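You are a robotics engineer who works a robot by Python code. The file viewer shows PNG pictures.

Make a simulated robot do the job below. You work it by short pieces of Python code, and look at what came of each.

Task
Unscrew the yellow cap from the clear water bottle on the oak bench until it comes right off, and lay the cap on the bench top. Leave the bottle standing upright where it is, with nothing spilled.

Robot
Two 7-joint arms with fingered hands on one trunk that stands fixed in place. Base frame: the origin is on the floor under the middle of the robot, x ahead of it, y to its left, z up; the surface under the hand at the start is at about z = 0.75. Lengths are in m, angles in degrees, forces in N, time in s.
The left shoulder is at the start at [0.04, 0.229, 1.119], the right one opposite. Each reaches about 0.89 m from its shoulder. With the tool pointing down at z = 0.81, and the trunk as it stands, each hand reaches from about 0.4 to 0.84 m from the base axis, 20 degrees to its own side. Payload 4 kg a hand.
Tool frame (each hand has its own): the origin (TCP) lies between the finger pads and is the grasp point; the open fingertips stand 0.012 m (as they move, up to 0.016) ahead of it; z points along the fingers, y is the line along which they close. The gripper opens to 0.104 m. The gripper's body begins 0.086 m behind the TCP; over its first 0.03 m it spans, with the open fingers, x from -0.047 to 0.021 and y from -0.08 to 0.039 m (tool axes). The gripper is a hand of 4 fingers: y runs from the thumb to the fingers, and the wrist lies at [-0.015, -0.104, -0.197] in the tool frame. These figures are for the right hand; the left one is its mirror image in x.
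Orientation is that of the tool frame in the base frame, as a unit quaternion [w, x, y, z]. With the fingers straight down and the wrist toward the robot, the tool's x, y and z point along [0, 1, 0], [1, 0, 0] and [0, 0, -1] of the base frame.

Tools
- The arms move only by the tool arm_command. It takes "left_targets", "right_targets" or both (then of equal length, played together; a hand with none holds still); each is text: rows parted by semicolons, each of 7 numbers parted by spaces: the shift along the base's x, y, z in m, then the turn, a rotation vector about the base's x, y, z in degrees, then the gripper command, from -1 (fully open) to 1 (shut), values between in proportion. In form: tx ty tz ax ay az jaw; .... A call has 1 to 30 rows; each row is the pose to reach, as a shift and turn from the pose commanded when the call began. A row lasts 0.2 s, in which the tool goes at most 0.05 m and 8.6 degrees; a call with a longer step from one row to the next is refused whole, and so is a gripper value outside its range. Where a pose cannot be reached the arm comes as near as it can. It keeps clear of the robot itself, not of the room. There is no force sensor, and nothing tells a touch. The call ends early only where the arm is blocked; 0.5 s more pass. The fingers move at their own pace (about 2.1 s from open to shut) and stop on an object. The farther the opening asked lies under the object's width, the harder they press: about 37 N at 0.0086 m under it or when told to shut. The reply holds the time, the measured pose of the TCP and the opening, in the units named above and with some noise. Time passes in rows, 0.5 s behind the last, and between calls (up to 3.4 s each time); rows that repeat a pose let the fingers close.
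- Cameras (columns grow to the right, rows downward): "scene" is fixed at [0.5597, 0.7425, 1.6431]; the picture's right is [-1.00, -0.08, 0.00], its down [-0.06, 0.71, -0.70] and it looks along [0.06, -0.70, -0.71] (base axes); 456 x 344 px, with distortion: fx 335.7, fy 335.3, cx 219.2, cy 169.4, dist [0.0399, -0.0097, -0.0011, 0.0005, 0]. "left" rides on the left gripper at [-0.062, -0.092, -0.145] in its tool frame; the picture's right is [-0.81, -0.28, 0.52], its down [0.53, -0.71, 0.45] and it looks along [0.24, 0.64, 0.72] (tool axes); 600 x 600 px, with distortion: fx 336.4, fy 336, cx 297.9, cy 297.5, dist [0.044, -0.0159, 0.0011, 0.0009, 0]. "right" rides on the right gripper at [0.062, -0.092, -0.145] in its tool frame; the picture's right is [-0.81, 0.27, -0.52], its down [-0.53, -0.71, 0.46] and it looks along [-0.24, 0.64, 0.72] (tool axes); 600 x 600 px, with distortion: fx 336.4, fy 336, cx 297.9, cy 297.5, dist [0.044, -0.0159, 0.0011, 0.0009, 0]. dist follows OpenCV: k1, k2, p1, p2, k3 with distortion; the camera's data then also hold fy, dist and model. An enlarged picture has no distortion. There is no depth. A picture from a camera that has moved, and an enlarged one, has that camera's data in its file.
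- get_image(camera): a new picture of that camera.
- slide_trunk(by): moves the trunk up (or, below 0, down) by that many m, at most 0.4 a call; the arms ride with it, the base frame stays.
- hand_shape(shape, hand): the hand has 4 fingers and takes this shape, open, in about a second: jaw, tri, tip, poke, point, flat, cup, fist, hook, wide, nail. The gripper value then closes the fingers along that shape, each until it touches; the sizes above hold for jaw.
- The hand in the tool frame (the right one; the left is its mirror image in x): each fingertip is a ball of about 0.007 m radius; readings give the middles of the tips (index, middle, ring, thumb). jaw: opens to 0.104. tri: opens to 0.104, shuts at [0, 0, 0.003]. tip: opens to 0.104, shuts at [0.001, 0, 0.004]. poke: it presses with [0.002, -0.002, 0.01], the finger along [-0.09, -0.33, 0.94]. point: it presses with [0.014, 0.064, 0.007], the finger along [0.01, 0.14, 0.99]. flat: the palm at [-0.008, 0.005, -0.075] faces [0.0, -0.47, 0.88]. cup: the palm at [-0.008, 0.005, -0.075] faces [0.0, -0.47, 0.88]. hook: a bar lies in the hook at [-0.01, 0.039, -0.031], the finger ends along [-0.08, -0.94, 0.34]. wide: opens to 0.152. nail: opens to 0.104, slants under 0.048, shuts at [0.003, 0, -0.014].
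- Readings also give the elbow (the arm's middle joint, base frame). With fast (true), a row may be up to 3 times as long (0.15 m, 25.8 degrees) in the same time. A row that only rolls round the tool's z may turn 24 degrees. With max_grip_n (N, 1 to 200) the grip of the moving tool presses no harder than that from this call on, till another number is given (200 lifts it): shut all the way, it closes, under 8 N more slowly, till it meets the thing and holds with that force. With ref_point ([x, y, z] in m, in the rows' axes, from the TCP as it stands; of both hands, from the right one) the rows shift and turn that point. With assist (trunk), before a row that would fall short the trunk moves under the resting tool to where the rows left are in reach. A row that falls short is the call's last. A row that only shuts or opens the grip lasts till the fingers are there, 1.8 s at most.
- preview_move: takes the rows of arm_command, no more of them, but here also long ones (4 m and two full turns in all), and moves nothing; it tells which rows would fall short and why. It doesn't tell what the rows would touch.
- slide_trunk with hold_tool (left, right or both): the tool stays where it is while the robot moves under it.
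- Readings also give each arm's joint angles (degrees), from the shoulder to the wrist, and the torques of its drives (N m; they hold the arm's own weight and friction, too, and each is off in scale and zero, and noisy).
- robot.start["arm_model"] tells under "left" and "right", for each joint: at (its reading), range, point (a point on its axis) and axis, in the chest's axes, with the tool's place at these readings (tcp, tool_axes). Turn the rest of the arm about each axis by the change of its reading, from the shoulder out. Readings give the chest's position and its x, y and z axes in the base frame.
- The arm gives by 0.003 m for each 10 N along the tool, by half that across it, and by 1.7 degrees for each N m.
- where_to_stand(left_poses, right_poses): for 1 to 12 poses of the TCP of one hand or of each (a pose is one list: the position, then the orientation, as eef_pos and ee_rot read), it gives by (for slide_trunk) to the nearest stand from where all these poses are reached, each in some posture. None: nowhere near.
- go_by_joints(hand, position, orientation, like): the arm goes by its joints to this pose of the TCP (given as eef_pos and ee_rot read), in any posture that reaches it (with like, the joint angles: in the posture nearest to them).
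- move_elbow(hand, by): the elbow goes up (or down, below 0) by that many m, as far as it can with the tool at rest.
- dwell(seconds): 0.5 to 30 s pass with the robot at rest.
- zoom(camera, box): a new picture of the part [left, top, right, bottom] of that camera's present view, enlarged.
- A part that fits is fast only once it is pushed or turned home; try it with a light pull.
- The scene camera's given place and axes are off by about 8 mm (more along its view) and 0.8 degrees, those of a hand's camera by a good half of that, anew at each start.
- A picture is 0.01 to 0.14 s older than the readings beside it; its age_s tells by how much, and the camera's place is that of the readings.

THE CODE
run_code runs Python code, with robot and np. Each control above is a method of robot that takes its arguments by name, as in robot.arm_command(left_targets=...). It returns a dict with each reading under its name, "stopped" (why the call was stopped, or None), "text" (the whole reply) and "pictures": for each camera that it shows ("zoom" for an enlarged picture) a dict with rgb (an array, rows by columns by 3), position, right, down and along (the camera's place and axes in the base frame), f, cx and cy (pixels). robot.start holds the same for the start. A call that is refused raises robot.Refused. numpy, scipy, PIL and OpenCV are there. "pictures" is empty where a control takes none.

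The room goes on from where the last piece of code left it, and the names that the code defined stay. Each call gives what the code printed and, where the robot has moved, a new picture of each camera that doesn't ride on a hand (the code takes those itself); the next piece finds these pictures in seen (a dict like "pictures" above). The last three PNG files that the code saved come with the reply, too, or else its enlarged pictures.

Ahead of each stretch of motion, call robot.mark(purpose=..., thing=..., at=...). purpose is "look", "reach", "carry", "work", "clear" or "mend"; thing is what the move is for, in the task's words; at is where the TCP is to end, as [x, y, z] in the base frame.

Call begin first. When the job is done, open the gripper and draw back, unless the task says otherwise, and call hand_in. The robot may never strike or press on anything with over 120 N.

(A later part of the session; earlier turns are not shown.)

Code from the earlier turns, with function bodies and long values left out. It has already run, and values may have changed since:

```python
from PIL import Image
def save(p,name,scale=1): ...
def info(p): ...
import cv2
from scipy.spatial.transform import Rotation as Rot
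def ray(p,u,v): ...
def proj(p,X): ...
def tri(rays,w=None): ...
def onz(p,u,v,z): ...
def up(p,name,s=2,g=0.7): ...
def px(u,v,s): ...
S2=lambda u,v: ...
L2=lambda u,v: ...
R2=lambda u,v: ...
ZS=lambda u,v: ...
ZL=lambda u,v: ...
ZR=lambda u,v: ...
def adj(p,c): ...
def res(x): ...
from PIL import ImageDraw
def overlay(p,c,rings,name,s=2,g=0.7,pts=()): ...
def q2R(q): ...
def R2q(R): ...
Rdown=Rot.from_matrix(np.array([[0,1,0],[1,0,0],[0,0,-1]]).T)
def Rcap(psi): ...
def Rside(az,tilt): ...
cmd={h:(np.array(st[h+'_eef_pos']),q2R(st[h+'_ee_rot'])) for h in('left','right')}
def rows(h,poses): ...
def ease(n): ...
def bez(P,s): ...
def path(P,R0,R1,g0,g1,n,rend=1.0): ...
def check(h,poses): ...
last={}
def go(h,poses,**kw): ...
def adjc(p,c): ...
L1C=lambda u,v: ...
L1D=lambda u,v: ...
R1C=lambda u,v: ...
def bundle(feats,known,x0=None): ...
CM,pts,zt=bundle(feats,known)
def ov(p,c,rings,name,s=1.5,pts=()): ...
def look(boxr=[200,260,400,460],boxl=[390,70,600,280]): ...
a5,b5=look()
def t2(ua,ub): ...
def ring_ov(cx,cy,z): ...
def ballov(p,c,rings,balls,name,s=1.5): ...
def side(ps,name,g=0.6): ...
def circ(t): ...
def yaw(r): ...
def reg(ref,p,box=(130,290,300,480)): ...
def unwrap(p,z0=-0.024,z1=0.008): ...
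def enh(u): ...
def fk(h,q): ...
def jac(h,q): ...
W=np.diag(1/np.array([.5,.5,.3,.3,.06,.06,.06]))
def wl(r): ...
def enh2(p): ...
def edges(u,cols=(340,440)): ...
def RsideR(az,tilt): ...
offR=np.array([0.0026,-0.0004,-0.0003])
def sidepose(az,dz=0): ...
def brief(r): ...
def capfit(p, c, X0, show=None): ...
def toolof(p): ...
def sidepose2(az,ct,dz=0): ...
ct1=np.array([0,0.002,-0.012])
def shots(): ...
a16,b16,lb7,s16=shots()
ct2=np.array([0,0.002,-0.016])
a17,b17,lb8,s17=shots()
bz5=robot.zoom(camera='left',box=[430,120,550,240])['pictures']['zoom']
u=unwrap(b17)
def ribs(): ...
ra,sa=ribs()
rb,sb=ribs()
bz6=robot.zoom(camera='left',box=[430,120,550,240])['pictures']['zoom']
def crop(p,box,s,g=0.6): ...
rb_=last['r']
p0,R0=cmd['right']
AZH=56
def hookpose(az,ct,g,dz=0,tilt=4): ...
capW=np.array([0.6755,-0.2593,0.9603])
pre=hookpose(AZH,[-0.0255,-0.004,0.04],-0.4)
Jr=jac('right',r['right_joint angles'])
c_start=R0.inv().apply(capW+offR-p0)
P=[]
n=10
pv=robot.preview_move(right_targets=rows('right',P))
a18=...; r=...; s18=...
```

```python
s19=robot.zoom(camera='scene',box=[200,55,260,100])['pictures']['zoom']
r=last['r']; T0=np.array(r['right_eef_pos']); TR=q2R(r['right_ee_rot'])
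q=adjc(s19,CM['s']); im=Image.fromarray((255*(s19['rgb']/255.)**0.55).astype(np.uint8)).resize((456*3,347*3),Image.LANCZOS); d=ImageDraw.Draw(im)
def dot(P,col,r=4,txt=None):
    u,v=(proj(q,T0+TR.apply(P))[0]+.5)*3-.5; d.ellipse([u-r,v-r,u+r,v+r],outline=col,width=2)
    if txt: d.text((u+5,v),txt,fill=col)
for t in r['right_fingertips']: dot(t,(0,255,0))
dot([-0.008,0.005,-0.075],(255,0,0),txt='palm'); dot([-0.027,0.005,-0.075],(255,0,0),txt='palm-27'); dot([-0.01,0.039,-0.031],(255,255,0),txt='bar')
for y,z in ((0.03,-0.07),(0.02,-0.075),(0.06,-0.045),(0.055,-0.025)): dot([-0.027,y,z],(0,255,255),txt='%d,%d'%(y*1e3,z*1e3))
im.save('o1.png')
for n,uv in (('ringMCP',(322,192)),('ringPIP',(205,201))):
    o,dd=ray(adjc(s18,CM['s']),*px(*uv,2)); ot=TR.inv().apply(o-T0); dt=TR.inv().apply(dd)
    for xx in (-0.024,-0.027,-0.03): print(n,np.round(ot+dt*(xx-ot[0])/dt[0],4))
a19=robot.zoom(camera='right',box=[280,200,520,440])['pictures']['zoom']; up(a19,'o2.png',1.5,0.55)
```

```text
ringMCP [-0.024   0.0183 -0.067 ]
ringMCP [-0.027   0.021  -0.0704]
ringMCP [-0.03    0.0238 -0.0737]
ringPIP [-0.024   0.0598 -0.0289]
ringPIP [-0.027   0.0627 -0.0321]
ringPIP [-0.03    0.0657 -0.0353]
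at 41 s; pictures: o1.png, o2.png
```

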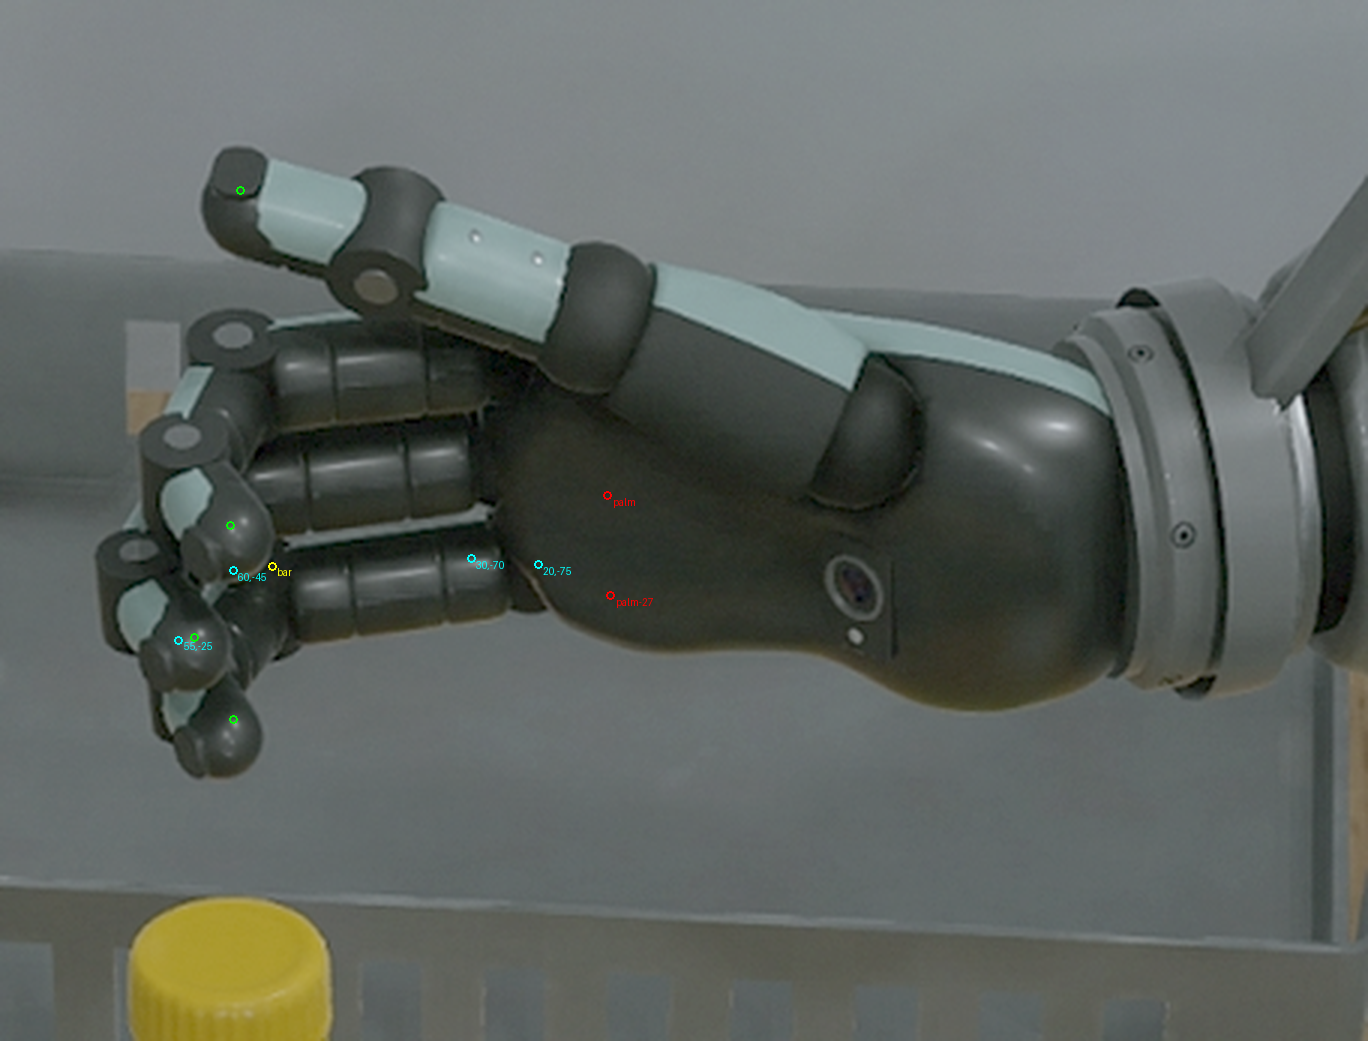

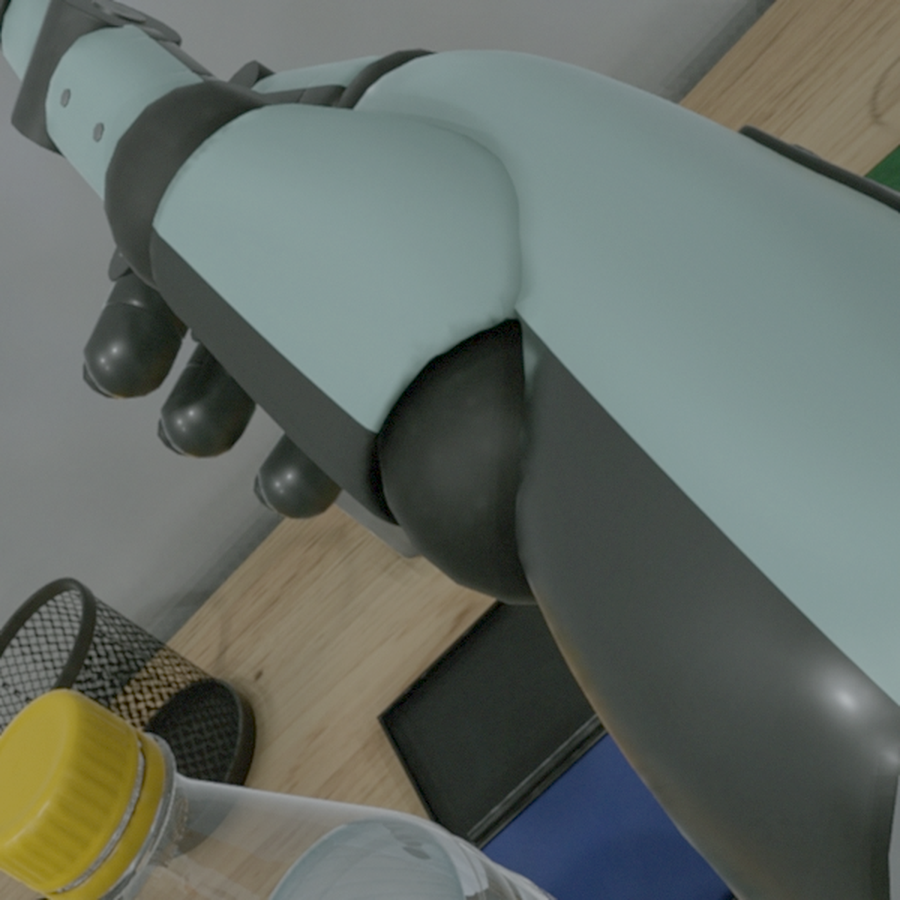

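```python
b20=robot.zoom(camera='left',box=[390,70,600,280])['pictures']['zoom']
U=[unwrap(p) for p in (b5,b20)]
for u in U:
    for cols in ((220,300),(300,380),(380,460),(460,540)):
        e=edges(u,cols); print('   ',e,np.round(np.diff(e),2))
    print()
Image.fromarray(np.vstack([(255*(u/255.)**.6).astype(np.uint8) for u in U]+[np.dstack([enh(u)[90:210]]*3) for u in U])).save('o1.png')
bz7=robot.zoom(camera='left',box=[430,125,550,245])['pictures']['zoom']; up(bz7,'o2.png',1.5,0.6)
```

```text
[0 0] 0.9999978542327881
[-1 -4] 0.7814717888832092
    [9.051, 21.561, 23.432, 27.432] [12.51  1.87  4.  ]
    [9.044, 21.567, 23.446, 27.43] [12.52  1.88  3.98]
    [9.074, 21.593, 23.457, 27.445, 29.386, 29.667] [12.52  1.86  3.99  1.94  0.28]
    [9.129, 21.651, 23.549, 27.472] [12.52  1.9   3.92]

    [8.93, 21.4, 23.274, 27.246] [12.47  1.87  3.97]
    [8.911, 21.367, 23.253, 27.224] [12.46  1.89  3.97]
    [8.927, 21.402, 23.286, 27.229] [12.48  1.88  3.94]
    [8.986, 21.442, 23.37, 27.252] [12.46  1.93  3.88]
at 41 s; pictures: o1.png, o2.png
```

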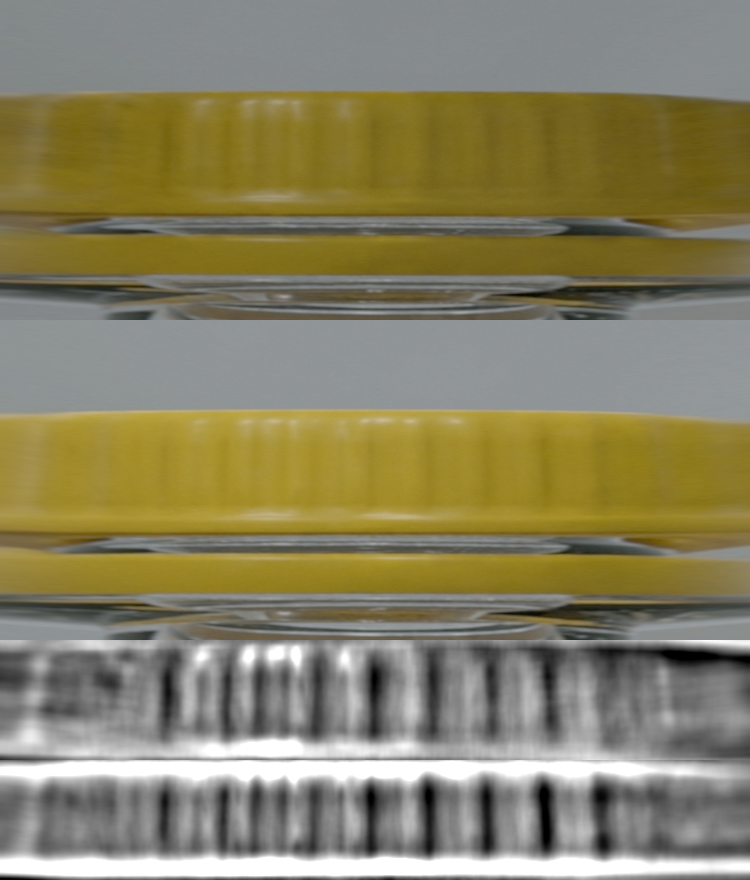

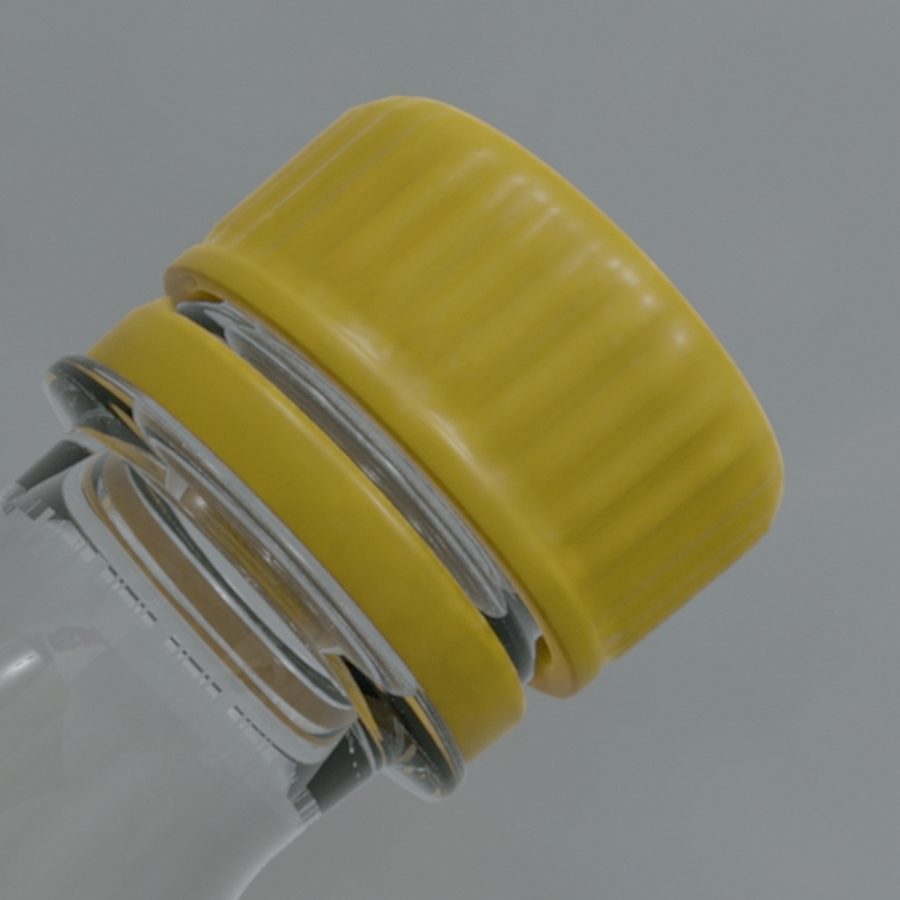

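```python
PITCH=40
def Rseat(psi,pitch=PITCH): return Rot.from_euler('z',psi,degrees=True)*Rot.from_euler('y',-pitch,degrees=True)*Rdown
S=np.array([-0.005,0.011,-0.068]); capTop=np.array([0.6755,-0.2593,0.9665])
def seatpose(psi,h,g,pitch=PITCH,S_=None,shift=(0,0,0)):
    R=Rseat(psi,pitch); return (capTop+offH+np.array(shift)+[0,0,h]-R.apply(S if S_ is None else S_),R,g)
offH=np.array([0.0018,-0.0003,-0.0004])
def hookpts(s):
    out=[]
    for x_,m in ((0.007,(0.022,-0.072)),(-0.0105,(0.023,-0.07)),(-0.0275,(0.021,-0.075))):
        a=np.radians(np.cumsum([37+63*s,64+36*s,58+10*s])); p=np.array(m)
        for L,t in zip((0.047,0.026,0.02),a):
            q=p+L*np.array([np.cos(t),np.sin(t)])
            out+=[(x_,*(p+(q-p)*u),0.0085) for u in (0.33,0.66,1)]; p=q
    for a,b,rr_ in (((0.003,-0.035,-0.098),(0.025,0.005,-0.072),0.014),((0.025,0.005,-0.072),(0.048,0.05,-0.042),0.01),((-0.015,-0.05,-0.12),(-0.013,0.0,-0.092),0.016),((-0.013,-0.07,-0.15),(-0.015,-0.104,-0.197),0.04)):
        out+=[(*(np.array(a)+(np.array(b)-a)*u),rr_) for u in np.linspace(0,1,5)]
    out.append((0.062,-0.092,-0.145,0.028))
    return np.array(out)
prof=np.array([(0,0.9665),(0.0155,0.9665),(0.0165,0.945),(0.0135,0.938),(0.032,0.89),(0.032,0.752)])
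profd=np.vstack([np.linspace(a,b,25) for a,b in zip(prof[:-1],prof[1:])])
def clear(pose,s,off=None):
    H=hookpts(s); X=pose[0]-(offH if off is None else off)+pose[1].apply(H[:,:3]); rz=np.c_[np.linalg.norm(X[:,:2]-capTop[:2],axis=1),X[:,2]]
    d=np.linalg.norm(rz[:,None]-profd[None],axis=2).min(1)-H[:,3]
    dl=np.linalg.norm(X-[0.524,-0.186,0.934],axis=1)-H[:,3]-0.028
    return round(float(d.min()),4),int(d.argmin()),round(float(dl.min()),3)
p0,R0=cmd['right']; PSI0=36
end=seatpose(PSI0,0.014,-0.5)
rv=(end[1]*R0.inv()).as_rotvec(); print(np.degrees(np.linalg.norm(rv)))
s0=p0+R0.apply(S); s1=end[0]+end[1].apply(S)
P=[];n=19
for s in ease(n):
    R=Rot.from_rotvec(rv*min(1,s/0.97))*R0; sp=bez([s0,s0+[0,0,0.06],s1+[0,0,0.075],s1],s)
    P.append((sp-R.apply(S),R,-1+0.5*s))
print(check('right',P)); print([clear(p,(p[2]+1)/2) for p in P])
pv=robot.preview_move(right_targets=rows('right',P+[seatpose(a,-0.02,-0.5) for a in range(PSI0,100,8)])); print(pv['text'])
```

```text
91.66614647648396
(np.float64(0.0118), np.float64(7.7))
[(0.0411, 17, 0.134), (0.0414, 17, 0.136), (0.0418, 17, 0.138), (0.0413, 26, 0.14), (0.0403, 26, 0.141), (0.0387, 26, 0.141), (0.0366, 26, 0.14), (0.034, 26, 0.137), (0.0311, 26, 0.126), (0.0278, 26, 0.114), (0.0241, 26, 0.1), (0.0201, 26, 0.088), (0.0169, 26, 0.076), (0.0151, 26, 0.066), (0.0149, 17, 0.059), (0.0154, 17, 0.054), (0.0141, 30, 0.051), (0.0091, 30, 0.049), (0.0055, 30, 0.047)]
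right hand would fall short: row 26, 27 (row 26: the arm is stretched; short by 0.001 m and 3.0 degrees; no clear posture reaches the last pose from here; it does with the tool turned by [1.0, -23.0, -19.0] degrees about the base axes; with assist the robot looks for a place from which the rows are in reach)
right fingertips at the last pose, as now bent (base frame): [[0.659, -0.209, 0.921], [0.678, -0.201, 0.919], [0.695, -0.206, 0.919], [0.62, -0.215, 0.952]]
at 41 s; pictures: scene
```

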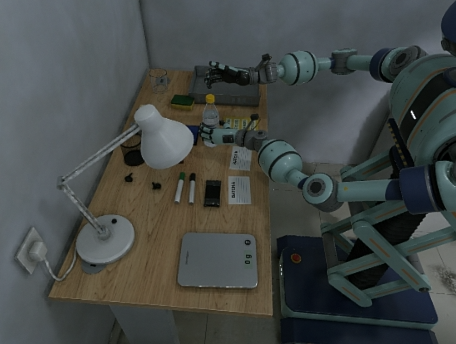

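```python
def tt(us,ur,pr=None):
    X,e=tri([ray(adjc(s19,CM['s']),*px(us[0]+8,us[1]-14,3)),ray(adjc(a19 if pr is None else pr,CM['r']),*px(*ur,1.5))]); return np.round(TR.inv().apply(X-T0),4),np.round(e,4)
print('CMC',tt((865,425),(500,460)))
print('MCP',tt((595,318),(200,190)))
print('IP',tt((388,240),(85,70)))
print('ring tip',tt((220,733),(298,478)),'mid',tt((185,645),(204,412)),'idx',tt((228,535),(130,355)))
H=hookpts(0)
q=adjc(a18,CM['r']); ballov(a18,'r',[],T0+TR.apply(H[:-6,:3]),'o1.png'); ballov(s19,'s',[],T0+TR.apply(H[:-6,:3]),'o2.png',3)
```

```text
CMC (array([ 0.011 , -0.0305, -0.0971]), array([0.0018, 0.0018]))
MCP (array([ 0.0298,  0.0042, -0.0738]), array([0.0016, 0.0016]))
IP (array([ 0.0421,  0.0315, -0.057 ]), array([0.0012, 0.0012]))
ring tip (array([-0.0266,  0.0361, -0.0139]), array([0.0012, 0.0012])) mid (array([-0.0091,  0.0394, -0.0108]), array([0.0015, 0.0015])) idx (array([ 0.0091,  0.0344, -0.0176]), array([0.0011, 0.0011]))
at 41 s; pictures: o1.png, o2.png
```

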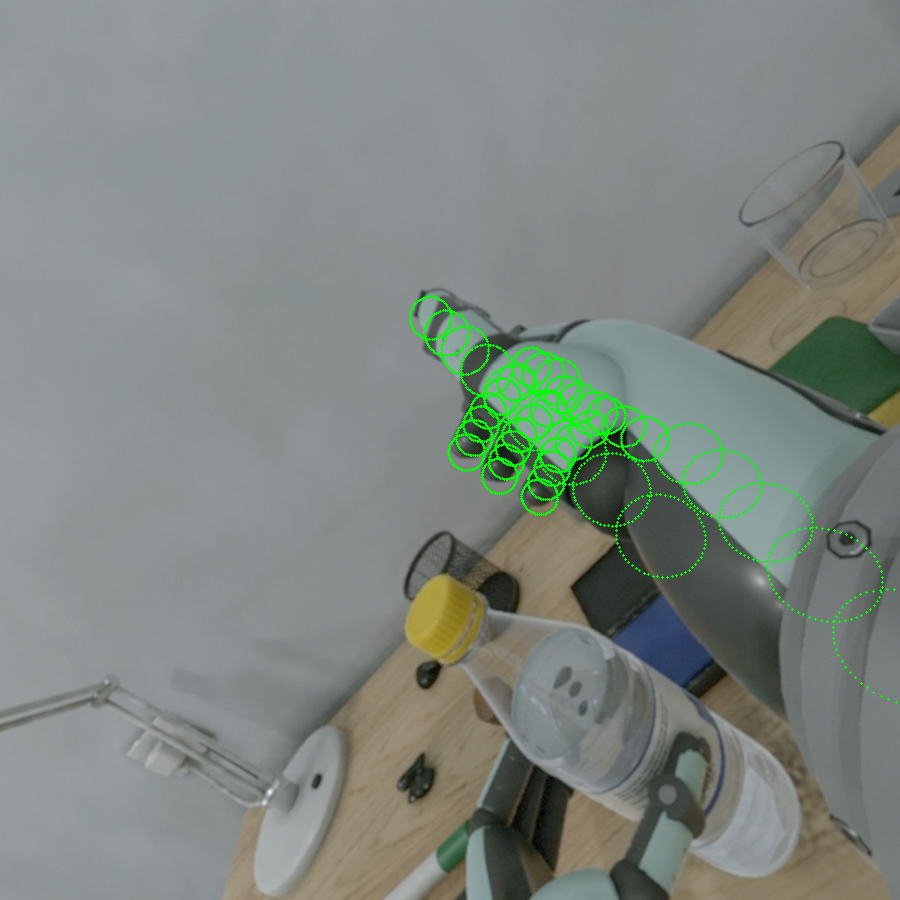

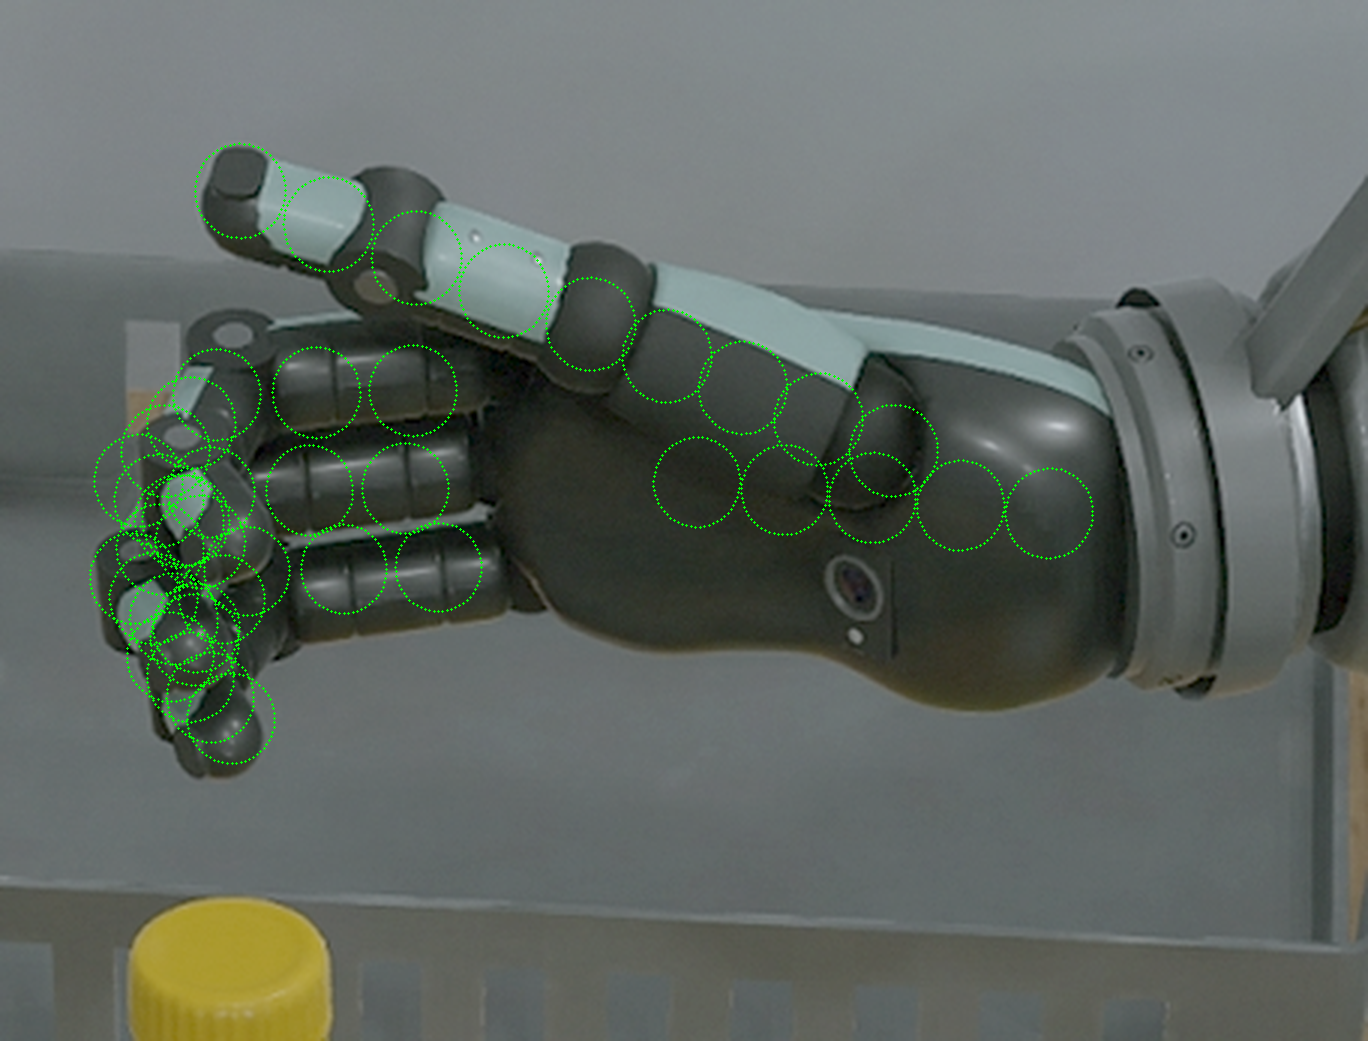

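```python
S=np.array([-0.007,0.011,-0.068])
end=seatpose(PSI0,0.016,-0.55)
s0=p0+R0.apply(S); s1=end[0]+end[1].apply(S)
P=[];n=18
for s in ease(n):
    R=Rot.from_rotvec(rv*min(1,s/0.97))*R0; sp=bez([s0,s0+[0,0,0.06],s1+[0,0,0.08],s1],s)
    P.append((sp-R.apply(S),R,-1+0.45*s))
print(check('right',P))
robot.mark(purpose='reach',thing='yellow cap',at=list(map(float,seatpose(PSI0,0,0)[0])))
r=go('right',P); pre_r=r
T0=np.array(r['right_eef_pos']); TR=q2R(r['right_ee_rot'])
print('seat now',T0+TR.apply(S),cmd['right'][0])
a21=robot.zoom(camera='right',box=[280,240,540,500])['pictures']['zoom']; b21=robot.zoom(camera='left',box=[370,40,600,290])['pictures']['zoom']; s21=robot.zoom(camera='scene',box=[185,70,255,125])['pictures']['zoom']
tips=T0+TR.apply(r['right_fingertips']); sn=T0+TR.apply(S)
rg=[(sn[0],sn[1],sn[2],0.0145)]+ring_ov(*capTop)
ballov(a21,'r',rg,tips,'o1.png'); ballov(b21,'l',rg,tips,'o2.png'); ballov(s21,'s',rg,tips,'o3.png',2)
```

```text
(np.float64(0.0123), np.float64(8.08))
t: 44.8
left_eef_pos: [0.6743, -0.2624, 0.842]
left_ee_rot: [0.545, 0.389, 0.673, -0.314]
left_grip_width: 0.0461
left_shape: jaw
left_fingertips: [[-0.006, 0.0328, 0.0041], [0.0112, 0.0339, 0.0036], [0.0262, 0.0348, -0.0006], [0.0002, -0.0323, 0.0025]]
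left_joint angles: [52.4, -13.9, -74.1, 50.8, -36.2, -39.1, 170.2]
left_joint torques: [18.16, -8.77, 5.77, 2.98, -0.59, -0.24, -0.18]
left_elbow: [0.3034, 0.1184, 0.9269]
right_eef_pos: [0.6971, -0.232, 0.922]
right_ee_rot: [0.156, 0.427, 0.837, 0.304]
right_grip_width: 0.031
right_shape: hook
right_fingertips: [[0.007, 0.0216, -0.0233], [-0.0098, 0.0234, -0.0164], [-0.0283, 0.0198, -0.0215], [0.0487, 0.0483, -0.0419]]
right_joint angles: [80.5, 57.3, -94.0, 88.4, -8.1, 4.0, 91.8]
right_joint torques: [16.55, 1.82, 8.36, 0.04, 0.1, 0.06, 0.0]
right_elbow: [0.2481, -0.5037, 1.082]
right joints allow a turn about the tool's z of: [190.0, -300.0]
trunk travel left (down, up): [-0.325, 0.182]
chest position: [0.0146, 0.0003, 1.1191]
chest axes: [[0.9999, 0.0, -0.0135], [0.0, 1.0, 0.0], [0.0135, 0.0, 0.9999]]
seat now [ 0.67260344 -0.25827065  0.98119266] [ 0.70173011 -0.23319801  0.92293831]
at 45 s; pictures: scene, o1.png, o2.png, o3.png
```

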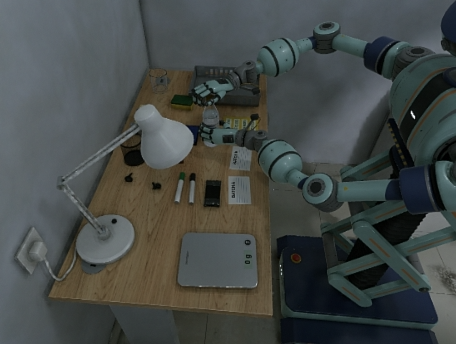

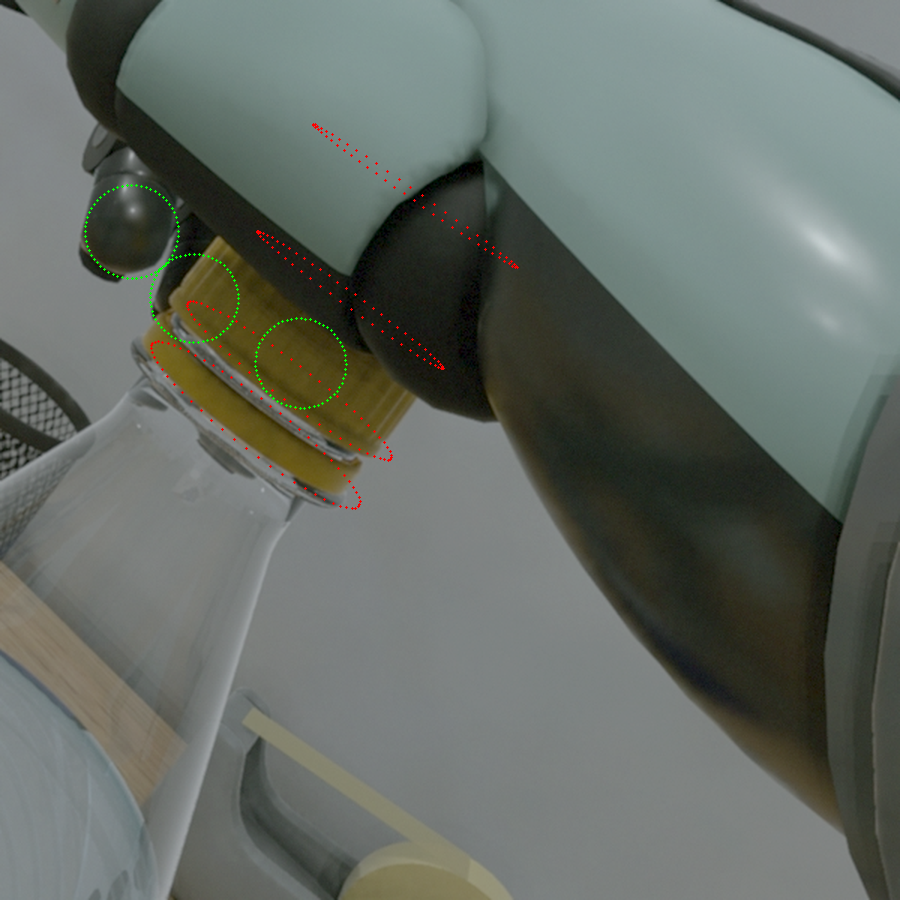

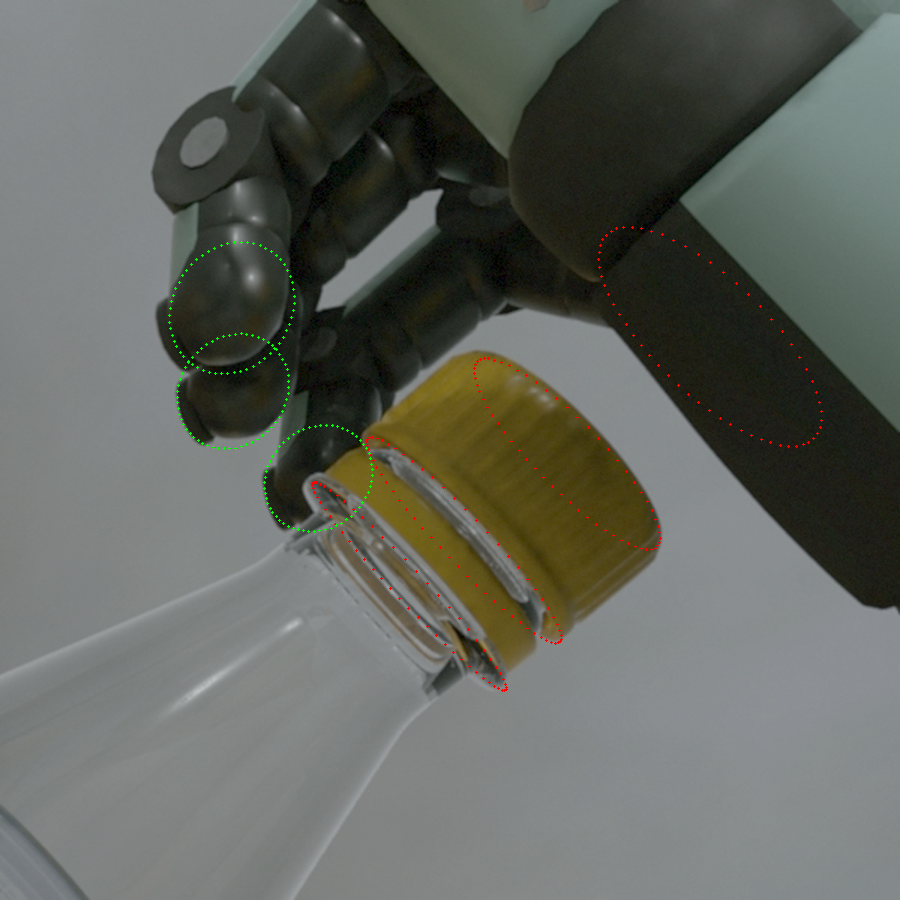

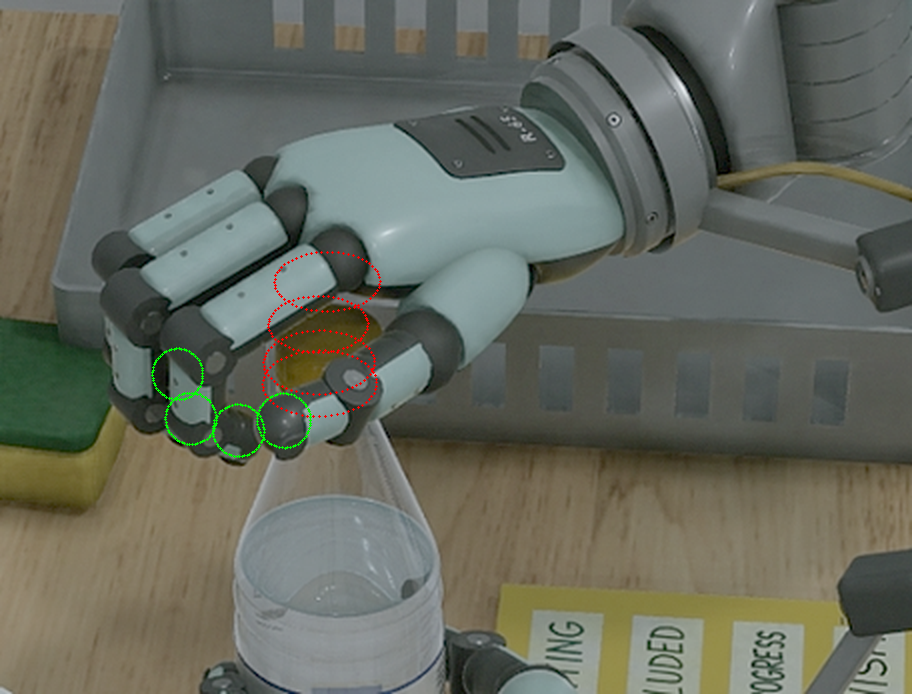

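```python
offH=offH+np.array([0.0025,-0.0008,0.001])
base_tq=np.array(pre_r['right_joint torques'])
def wr(r,b=None):
    J=jac('right',r['right_joint angles']); d=np.array(r['right_joint torques'])-(base_tq if b is None else b)
    Wr=np.diag(1/np.array([.8,.8,.5,.5,.15,.15,.1]))
    xm,Rm,_,_=fk('right',r['right_joint angles']); rs=Rm@S
    Jv=J[:3]+np.cross(J[3:].T,rs).T
    A=np.vstack([Jv,J[5:6]]).T
    return np.round(np.linalg.lstsq(Wr@A,Wr@d,rcond=None)[0],2),np.round(d,2)
def seatinfo(r):
    T0=np.array(r['right_eef_pos']); TR=q2R(r['right_ee_rot'])
    print('seat',np.round(T0+TR.apply(S),4),'cmd seat',np.round(cmd['right'][0]+cmd['right'][1].apply(S)-offH,4),'rot err',np.round(np.degrees((TR*cmd['right'][1].inv()).as_rotvec()),2))
    print('F,Tz',wr(r)); print(r['right_fingertips'])
def seatshots():
    a=robot.zoom(camera='right',box=[280,240,540,500])['pictures']['zoom']; b=robot.zoom(camera='left',box=[390,70,600,280])['pictures']['zoom']; s=robot.zoom(camera='scene',box=[185,70,255,125])['pictures']['zoom']
    up(a,'o1.png',1.5,0.5); up(b,'o2.png',1.5,0.5); up(s,'o3.png',2,0.6); return a,b,s
gH=-0.55
r=go('right',[seatpose(PSI0,h,gH) for h in (0.009,0.003,-0.002,-0.004)]); seatinfo(r)
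a22,b22,s22=seatshots()
```

```text
t: 45.9
left_eef_pos: [0.6744, -0.2623, 0.8418]
left_ee_rot: [0.545, 0.389, 0.673, -0.314]
left_grip_width: 0.0461
left_shape: jaw
left_fingertips: [[-0.006, 0.0328, 0.0041], [0.0112, 0.0339, 0.0036], [0.0262, 0.0348, -0.0006], [0.0003, -0.0311, 0.0032]]
left_joint angles: [52.4, -13.8, -74.1, 50.8, -36.3, -39.1, 170.2]
left_joint torques: [18.2, -9.45, 5.66, 3.33, -0.53, -0.17, -0.2]
left_elbow: [0.3034, 0.1184, 0.9269]
right_eef_pos: [0.7015, -0.2333, 0.904]
right_ee_rot: [0.156, 0.427, 0.837, 0.304]
right_grip_width: 0.031
right_shape: hook
right_fingertips: [[0.007, 0.0216, -0.0233], [-0.0098, 0.0234, -0.0164], [-0.0283, 0.0198, -0.0215], [0.0487, 0.0483, -0.0419]]
right_joint angles: [75.6, 56.2, -89.9, 86.2, -8.3, 4.9, 89.3]
right_joint torques: [16.7, 2.75, 8.8, 0.44, 0.1, 0.1, 0.04]
right_elbow: [0.2499, -0.4965, 1.0664]
right joints allow a turn about the tool's z of: [190.0, -290.0]
trunk travel left (down, up): [-0.325, 0.182]
chest position: [0.0146, 0.0003, 1.1191]
chest axes: [[0.9999, 0.0, -0.0136], [0.0, 1.0, 0.0], [0.0136, 0.0, 0.9999]]
seat [ 0.677  -0.2596  0.9632] cmd seat [ 0.6755 -0.2593  0.9625] rot err [-0.09 -0.02 -0.09]
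F,Tz (array([-3.85, -0.84,  1.42, -0.26]), array([0.15, 0.93, 0.44, 0.4 , 0.  , 0.04, 0.04]))
[[0.007, 0.0216, -0.0233], [-0.0098, 0.0234, -0.0164], [-0.0283, 0.0198, -0.0215], [0.0487, 0.0483, -0.0419]]
at 46 s; pictures: scene, o1.png, o2.png, o3.png
```

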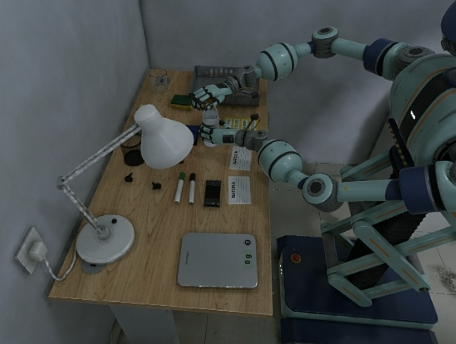

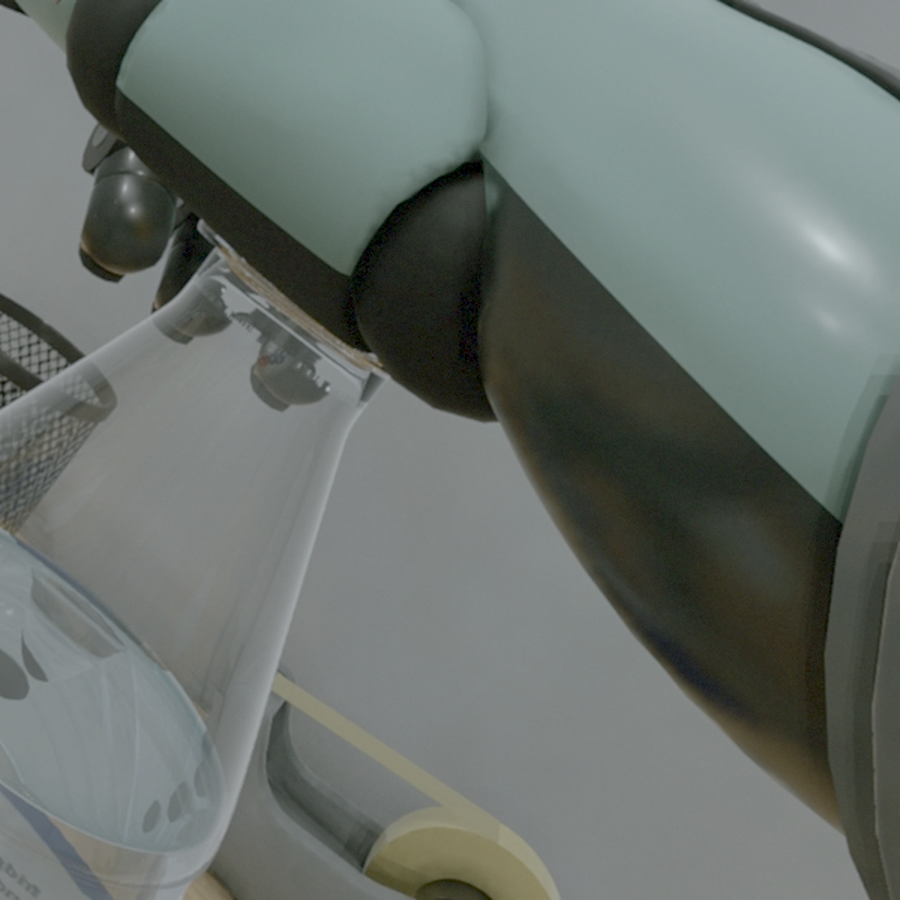

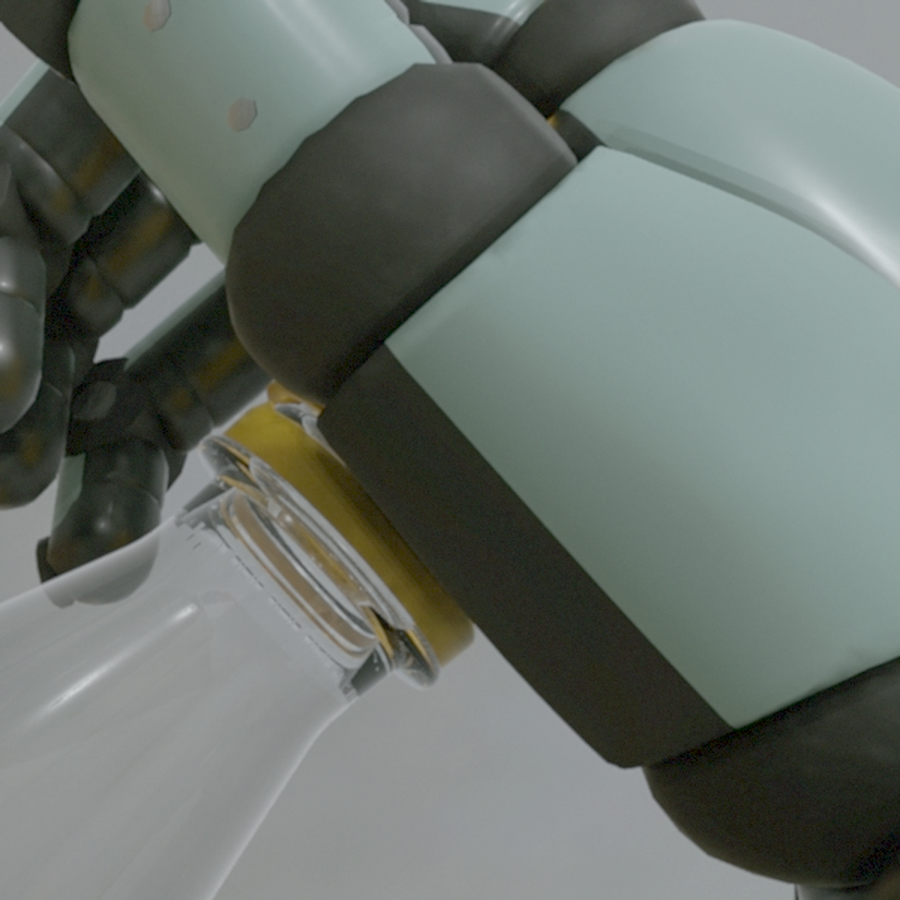

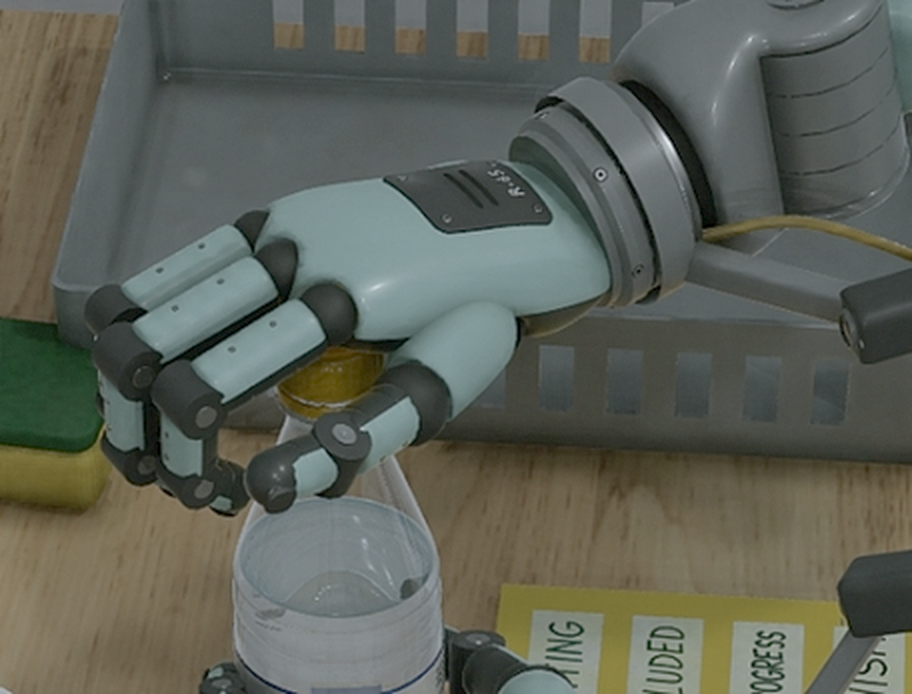

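```python
base_tq=np.array(r['right_joint torques'])
r=go('right',[seatpose(PSI0,h,gH) for h in (-0.008,-0.012)]); seatinfo(r)
a23,b23,s23=seatshots()
```

```text
t: 46.7
left_eef_pos: [0.6739, -0.2623, 0.8419]
left_ee_rot: [0.545, 0.389, 0.673, -0.313]
left_grip_width: 0.0461
left_shape: jaw
left_fingertips: [[-0.006, 0.0328, 0.0041], [0.0112, 0.0339, 0.0036], [0.0262, 0.0348, -0.0006], [0.0003, -0.0311, 0.0032]]
left_joint angles: [52.4, -14.0, -74.1, 50.4, -36.5, -39.0, 170.4]
left_joint torques: [19.23, -9.62, 6.09, 4.54, -0.72, -0.2, -0.09]
left_elbow: [0.3037, 0.1194, 0.9291]
right_eef_pos: [0.7007, -0.2339, 0.9012]
right_ee_rot: [0.155, 0.427, 0.838, 0.303]
right_grip_width: 0.031
right_shape: hook
right_fingertips: [[0.007, 0.0216, -0.0233], [-0.0098, 0.0234, -0.0164], [-0.0283, 0.0198, -0.0215], [0.0487, 0.0483, -0.0419]]
right_joint angles: [75.1, 56.2, -89.6, 86.1, -8.3, 5.0, 89.1]
right_joint torques: [11.74, 2.98, 3.68, 0.59, -0.21, -0.16, 0.04]
right_elbow: [0.2495, -0.4991, 1.0634]
right joints allow a turn about the tool's z of: [190.0, -290.0]
trunk travel left (down, up): [-0.325, 0.182]
chest position: [0.014, 0.0008, 1.1207]
chest axes: [[0.9999, 0.0, -0.0125], [0.0, 1.0, -0.0003], [0.0125, 0.0003, 0.9999]]
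seat [ 0.6764 -0.2601  0.9605] cmd seat [ 0.6755 -0.2593  0.9545] rot err [-0.17  0.14 -0.02]
F,Tz (array([-2.71,  0.79, -8.89, -0.59]), array([-4.96,  0.23, -5.12,  0.15, -0.31, -0.26,  0.  ]))
[[0.007, 0.0216, -0.0233], [-0.0098, 0.0234, -0.0164], [-0.0283, 0.0198, -0.0215], [0.0487, 0.0483, -0.0419]]
at 47 s; pictures: scene, o1.png, o2.png, o3.png
```

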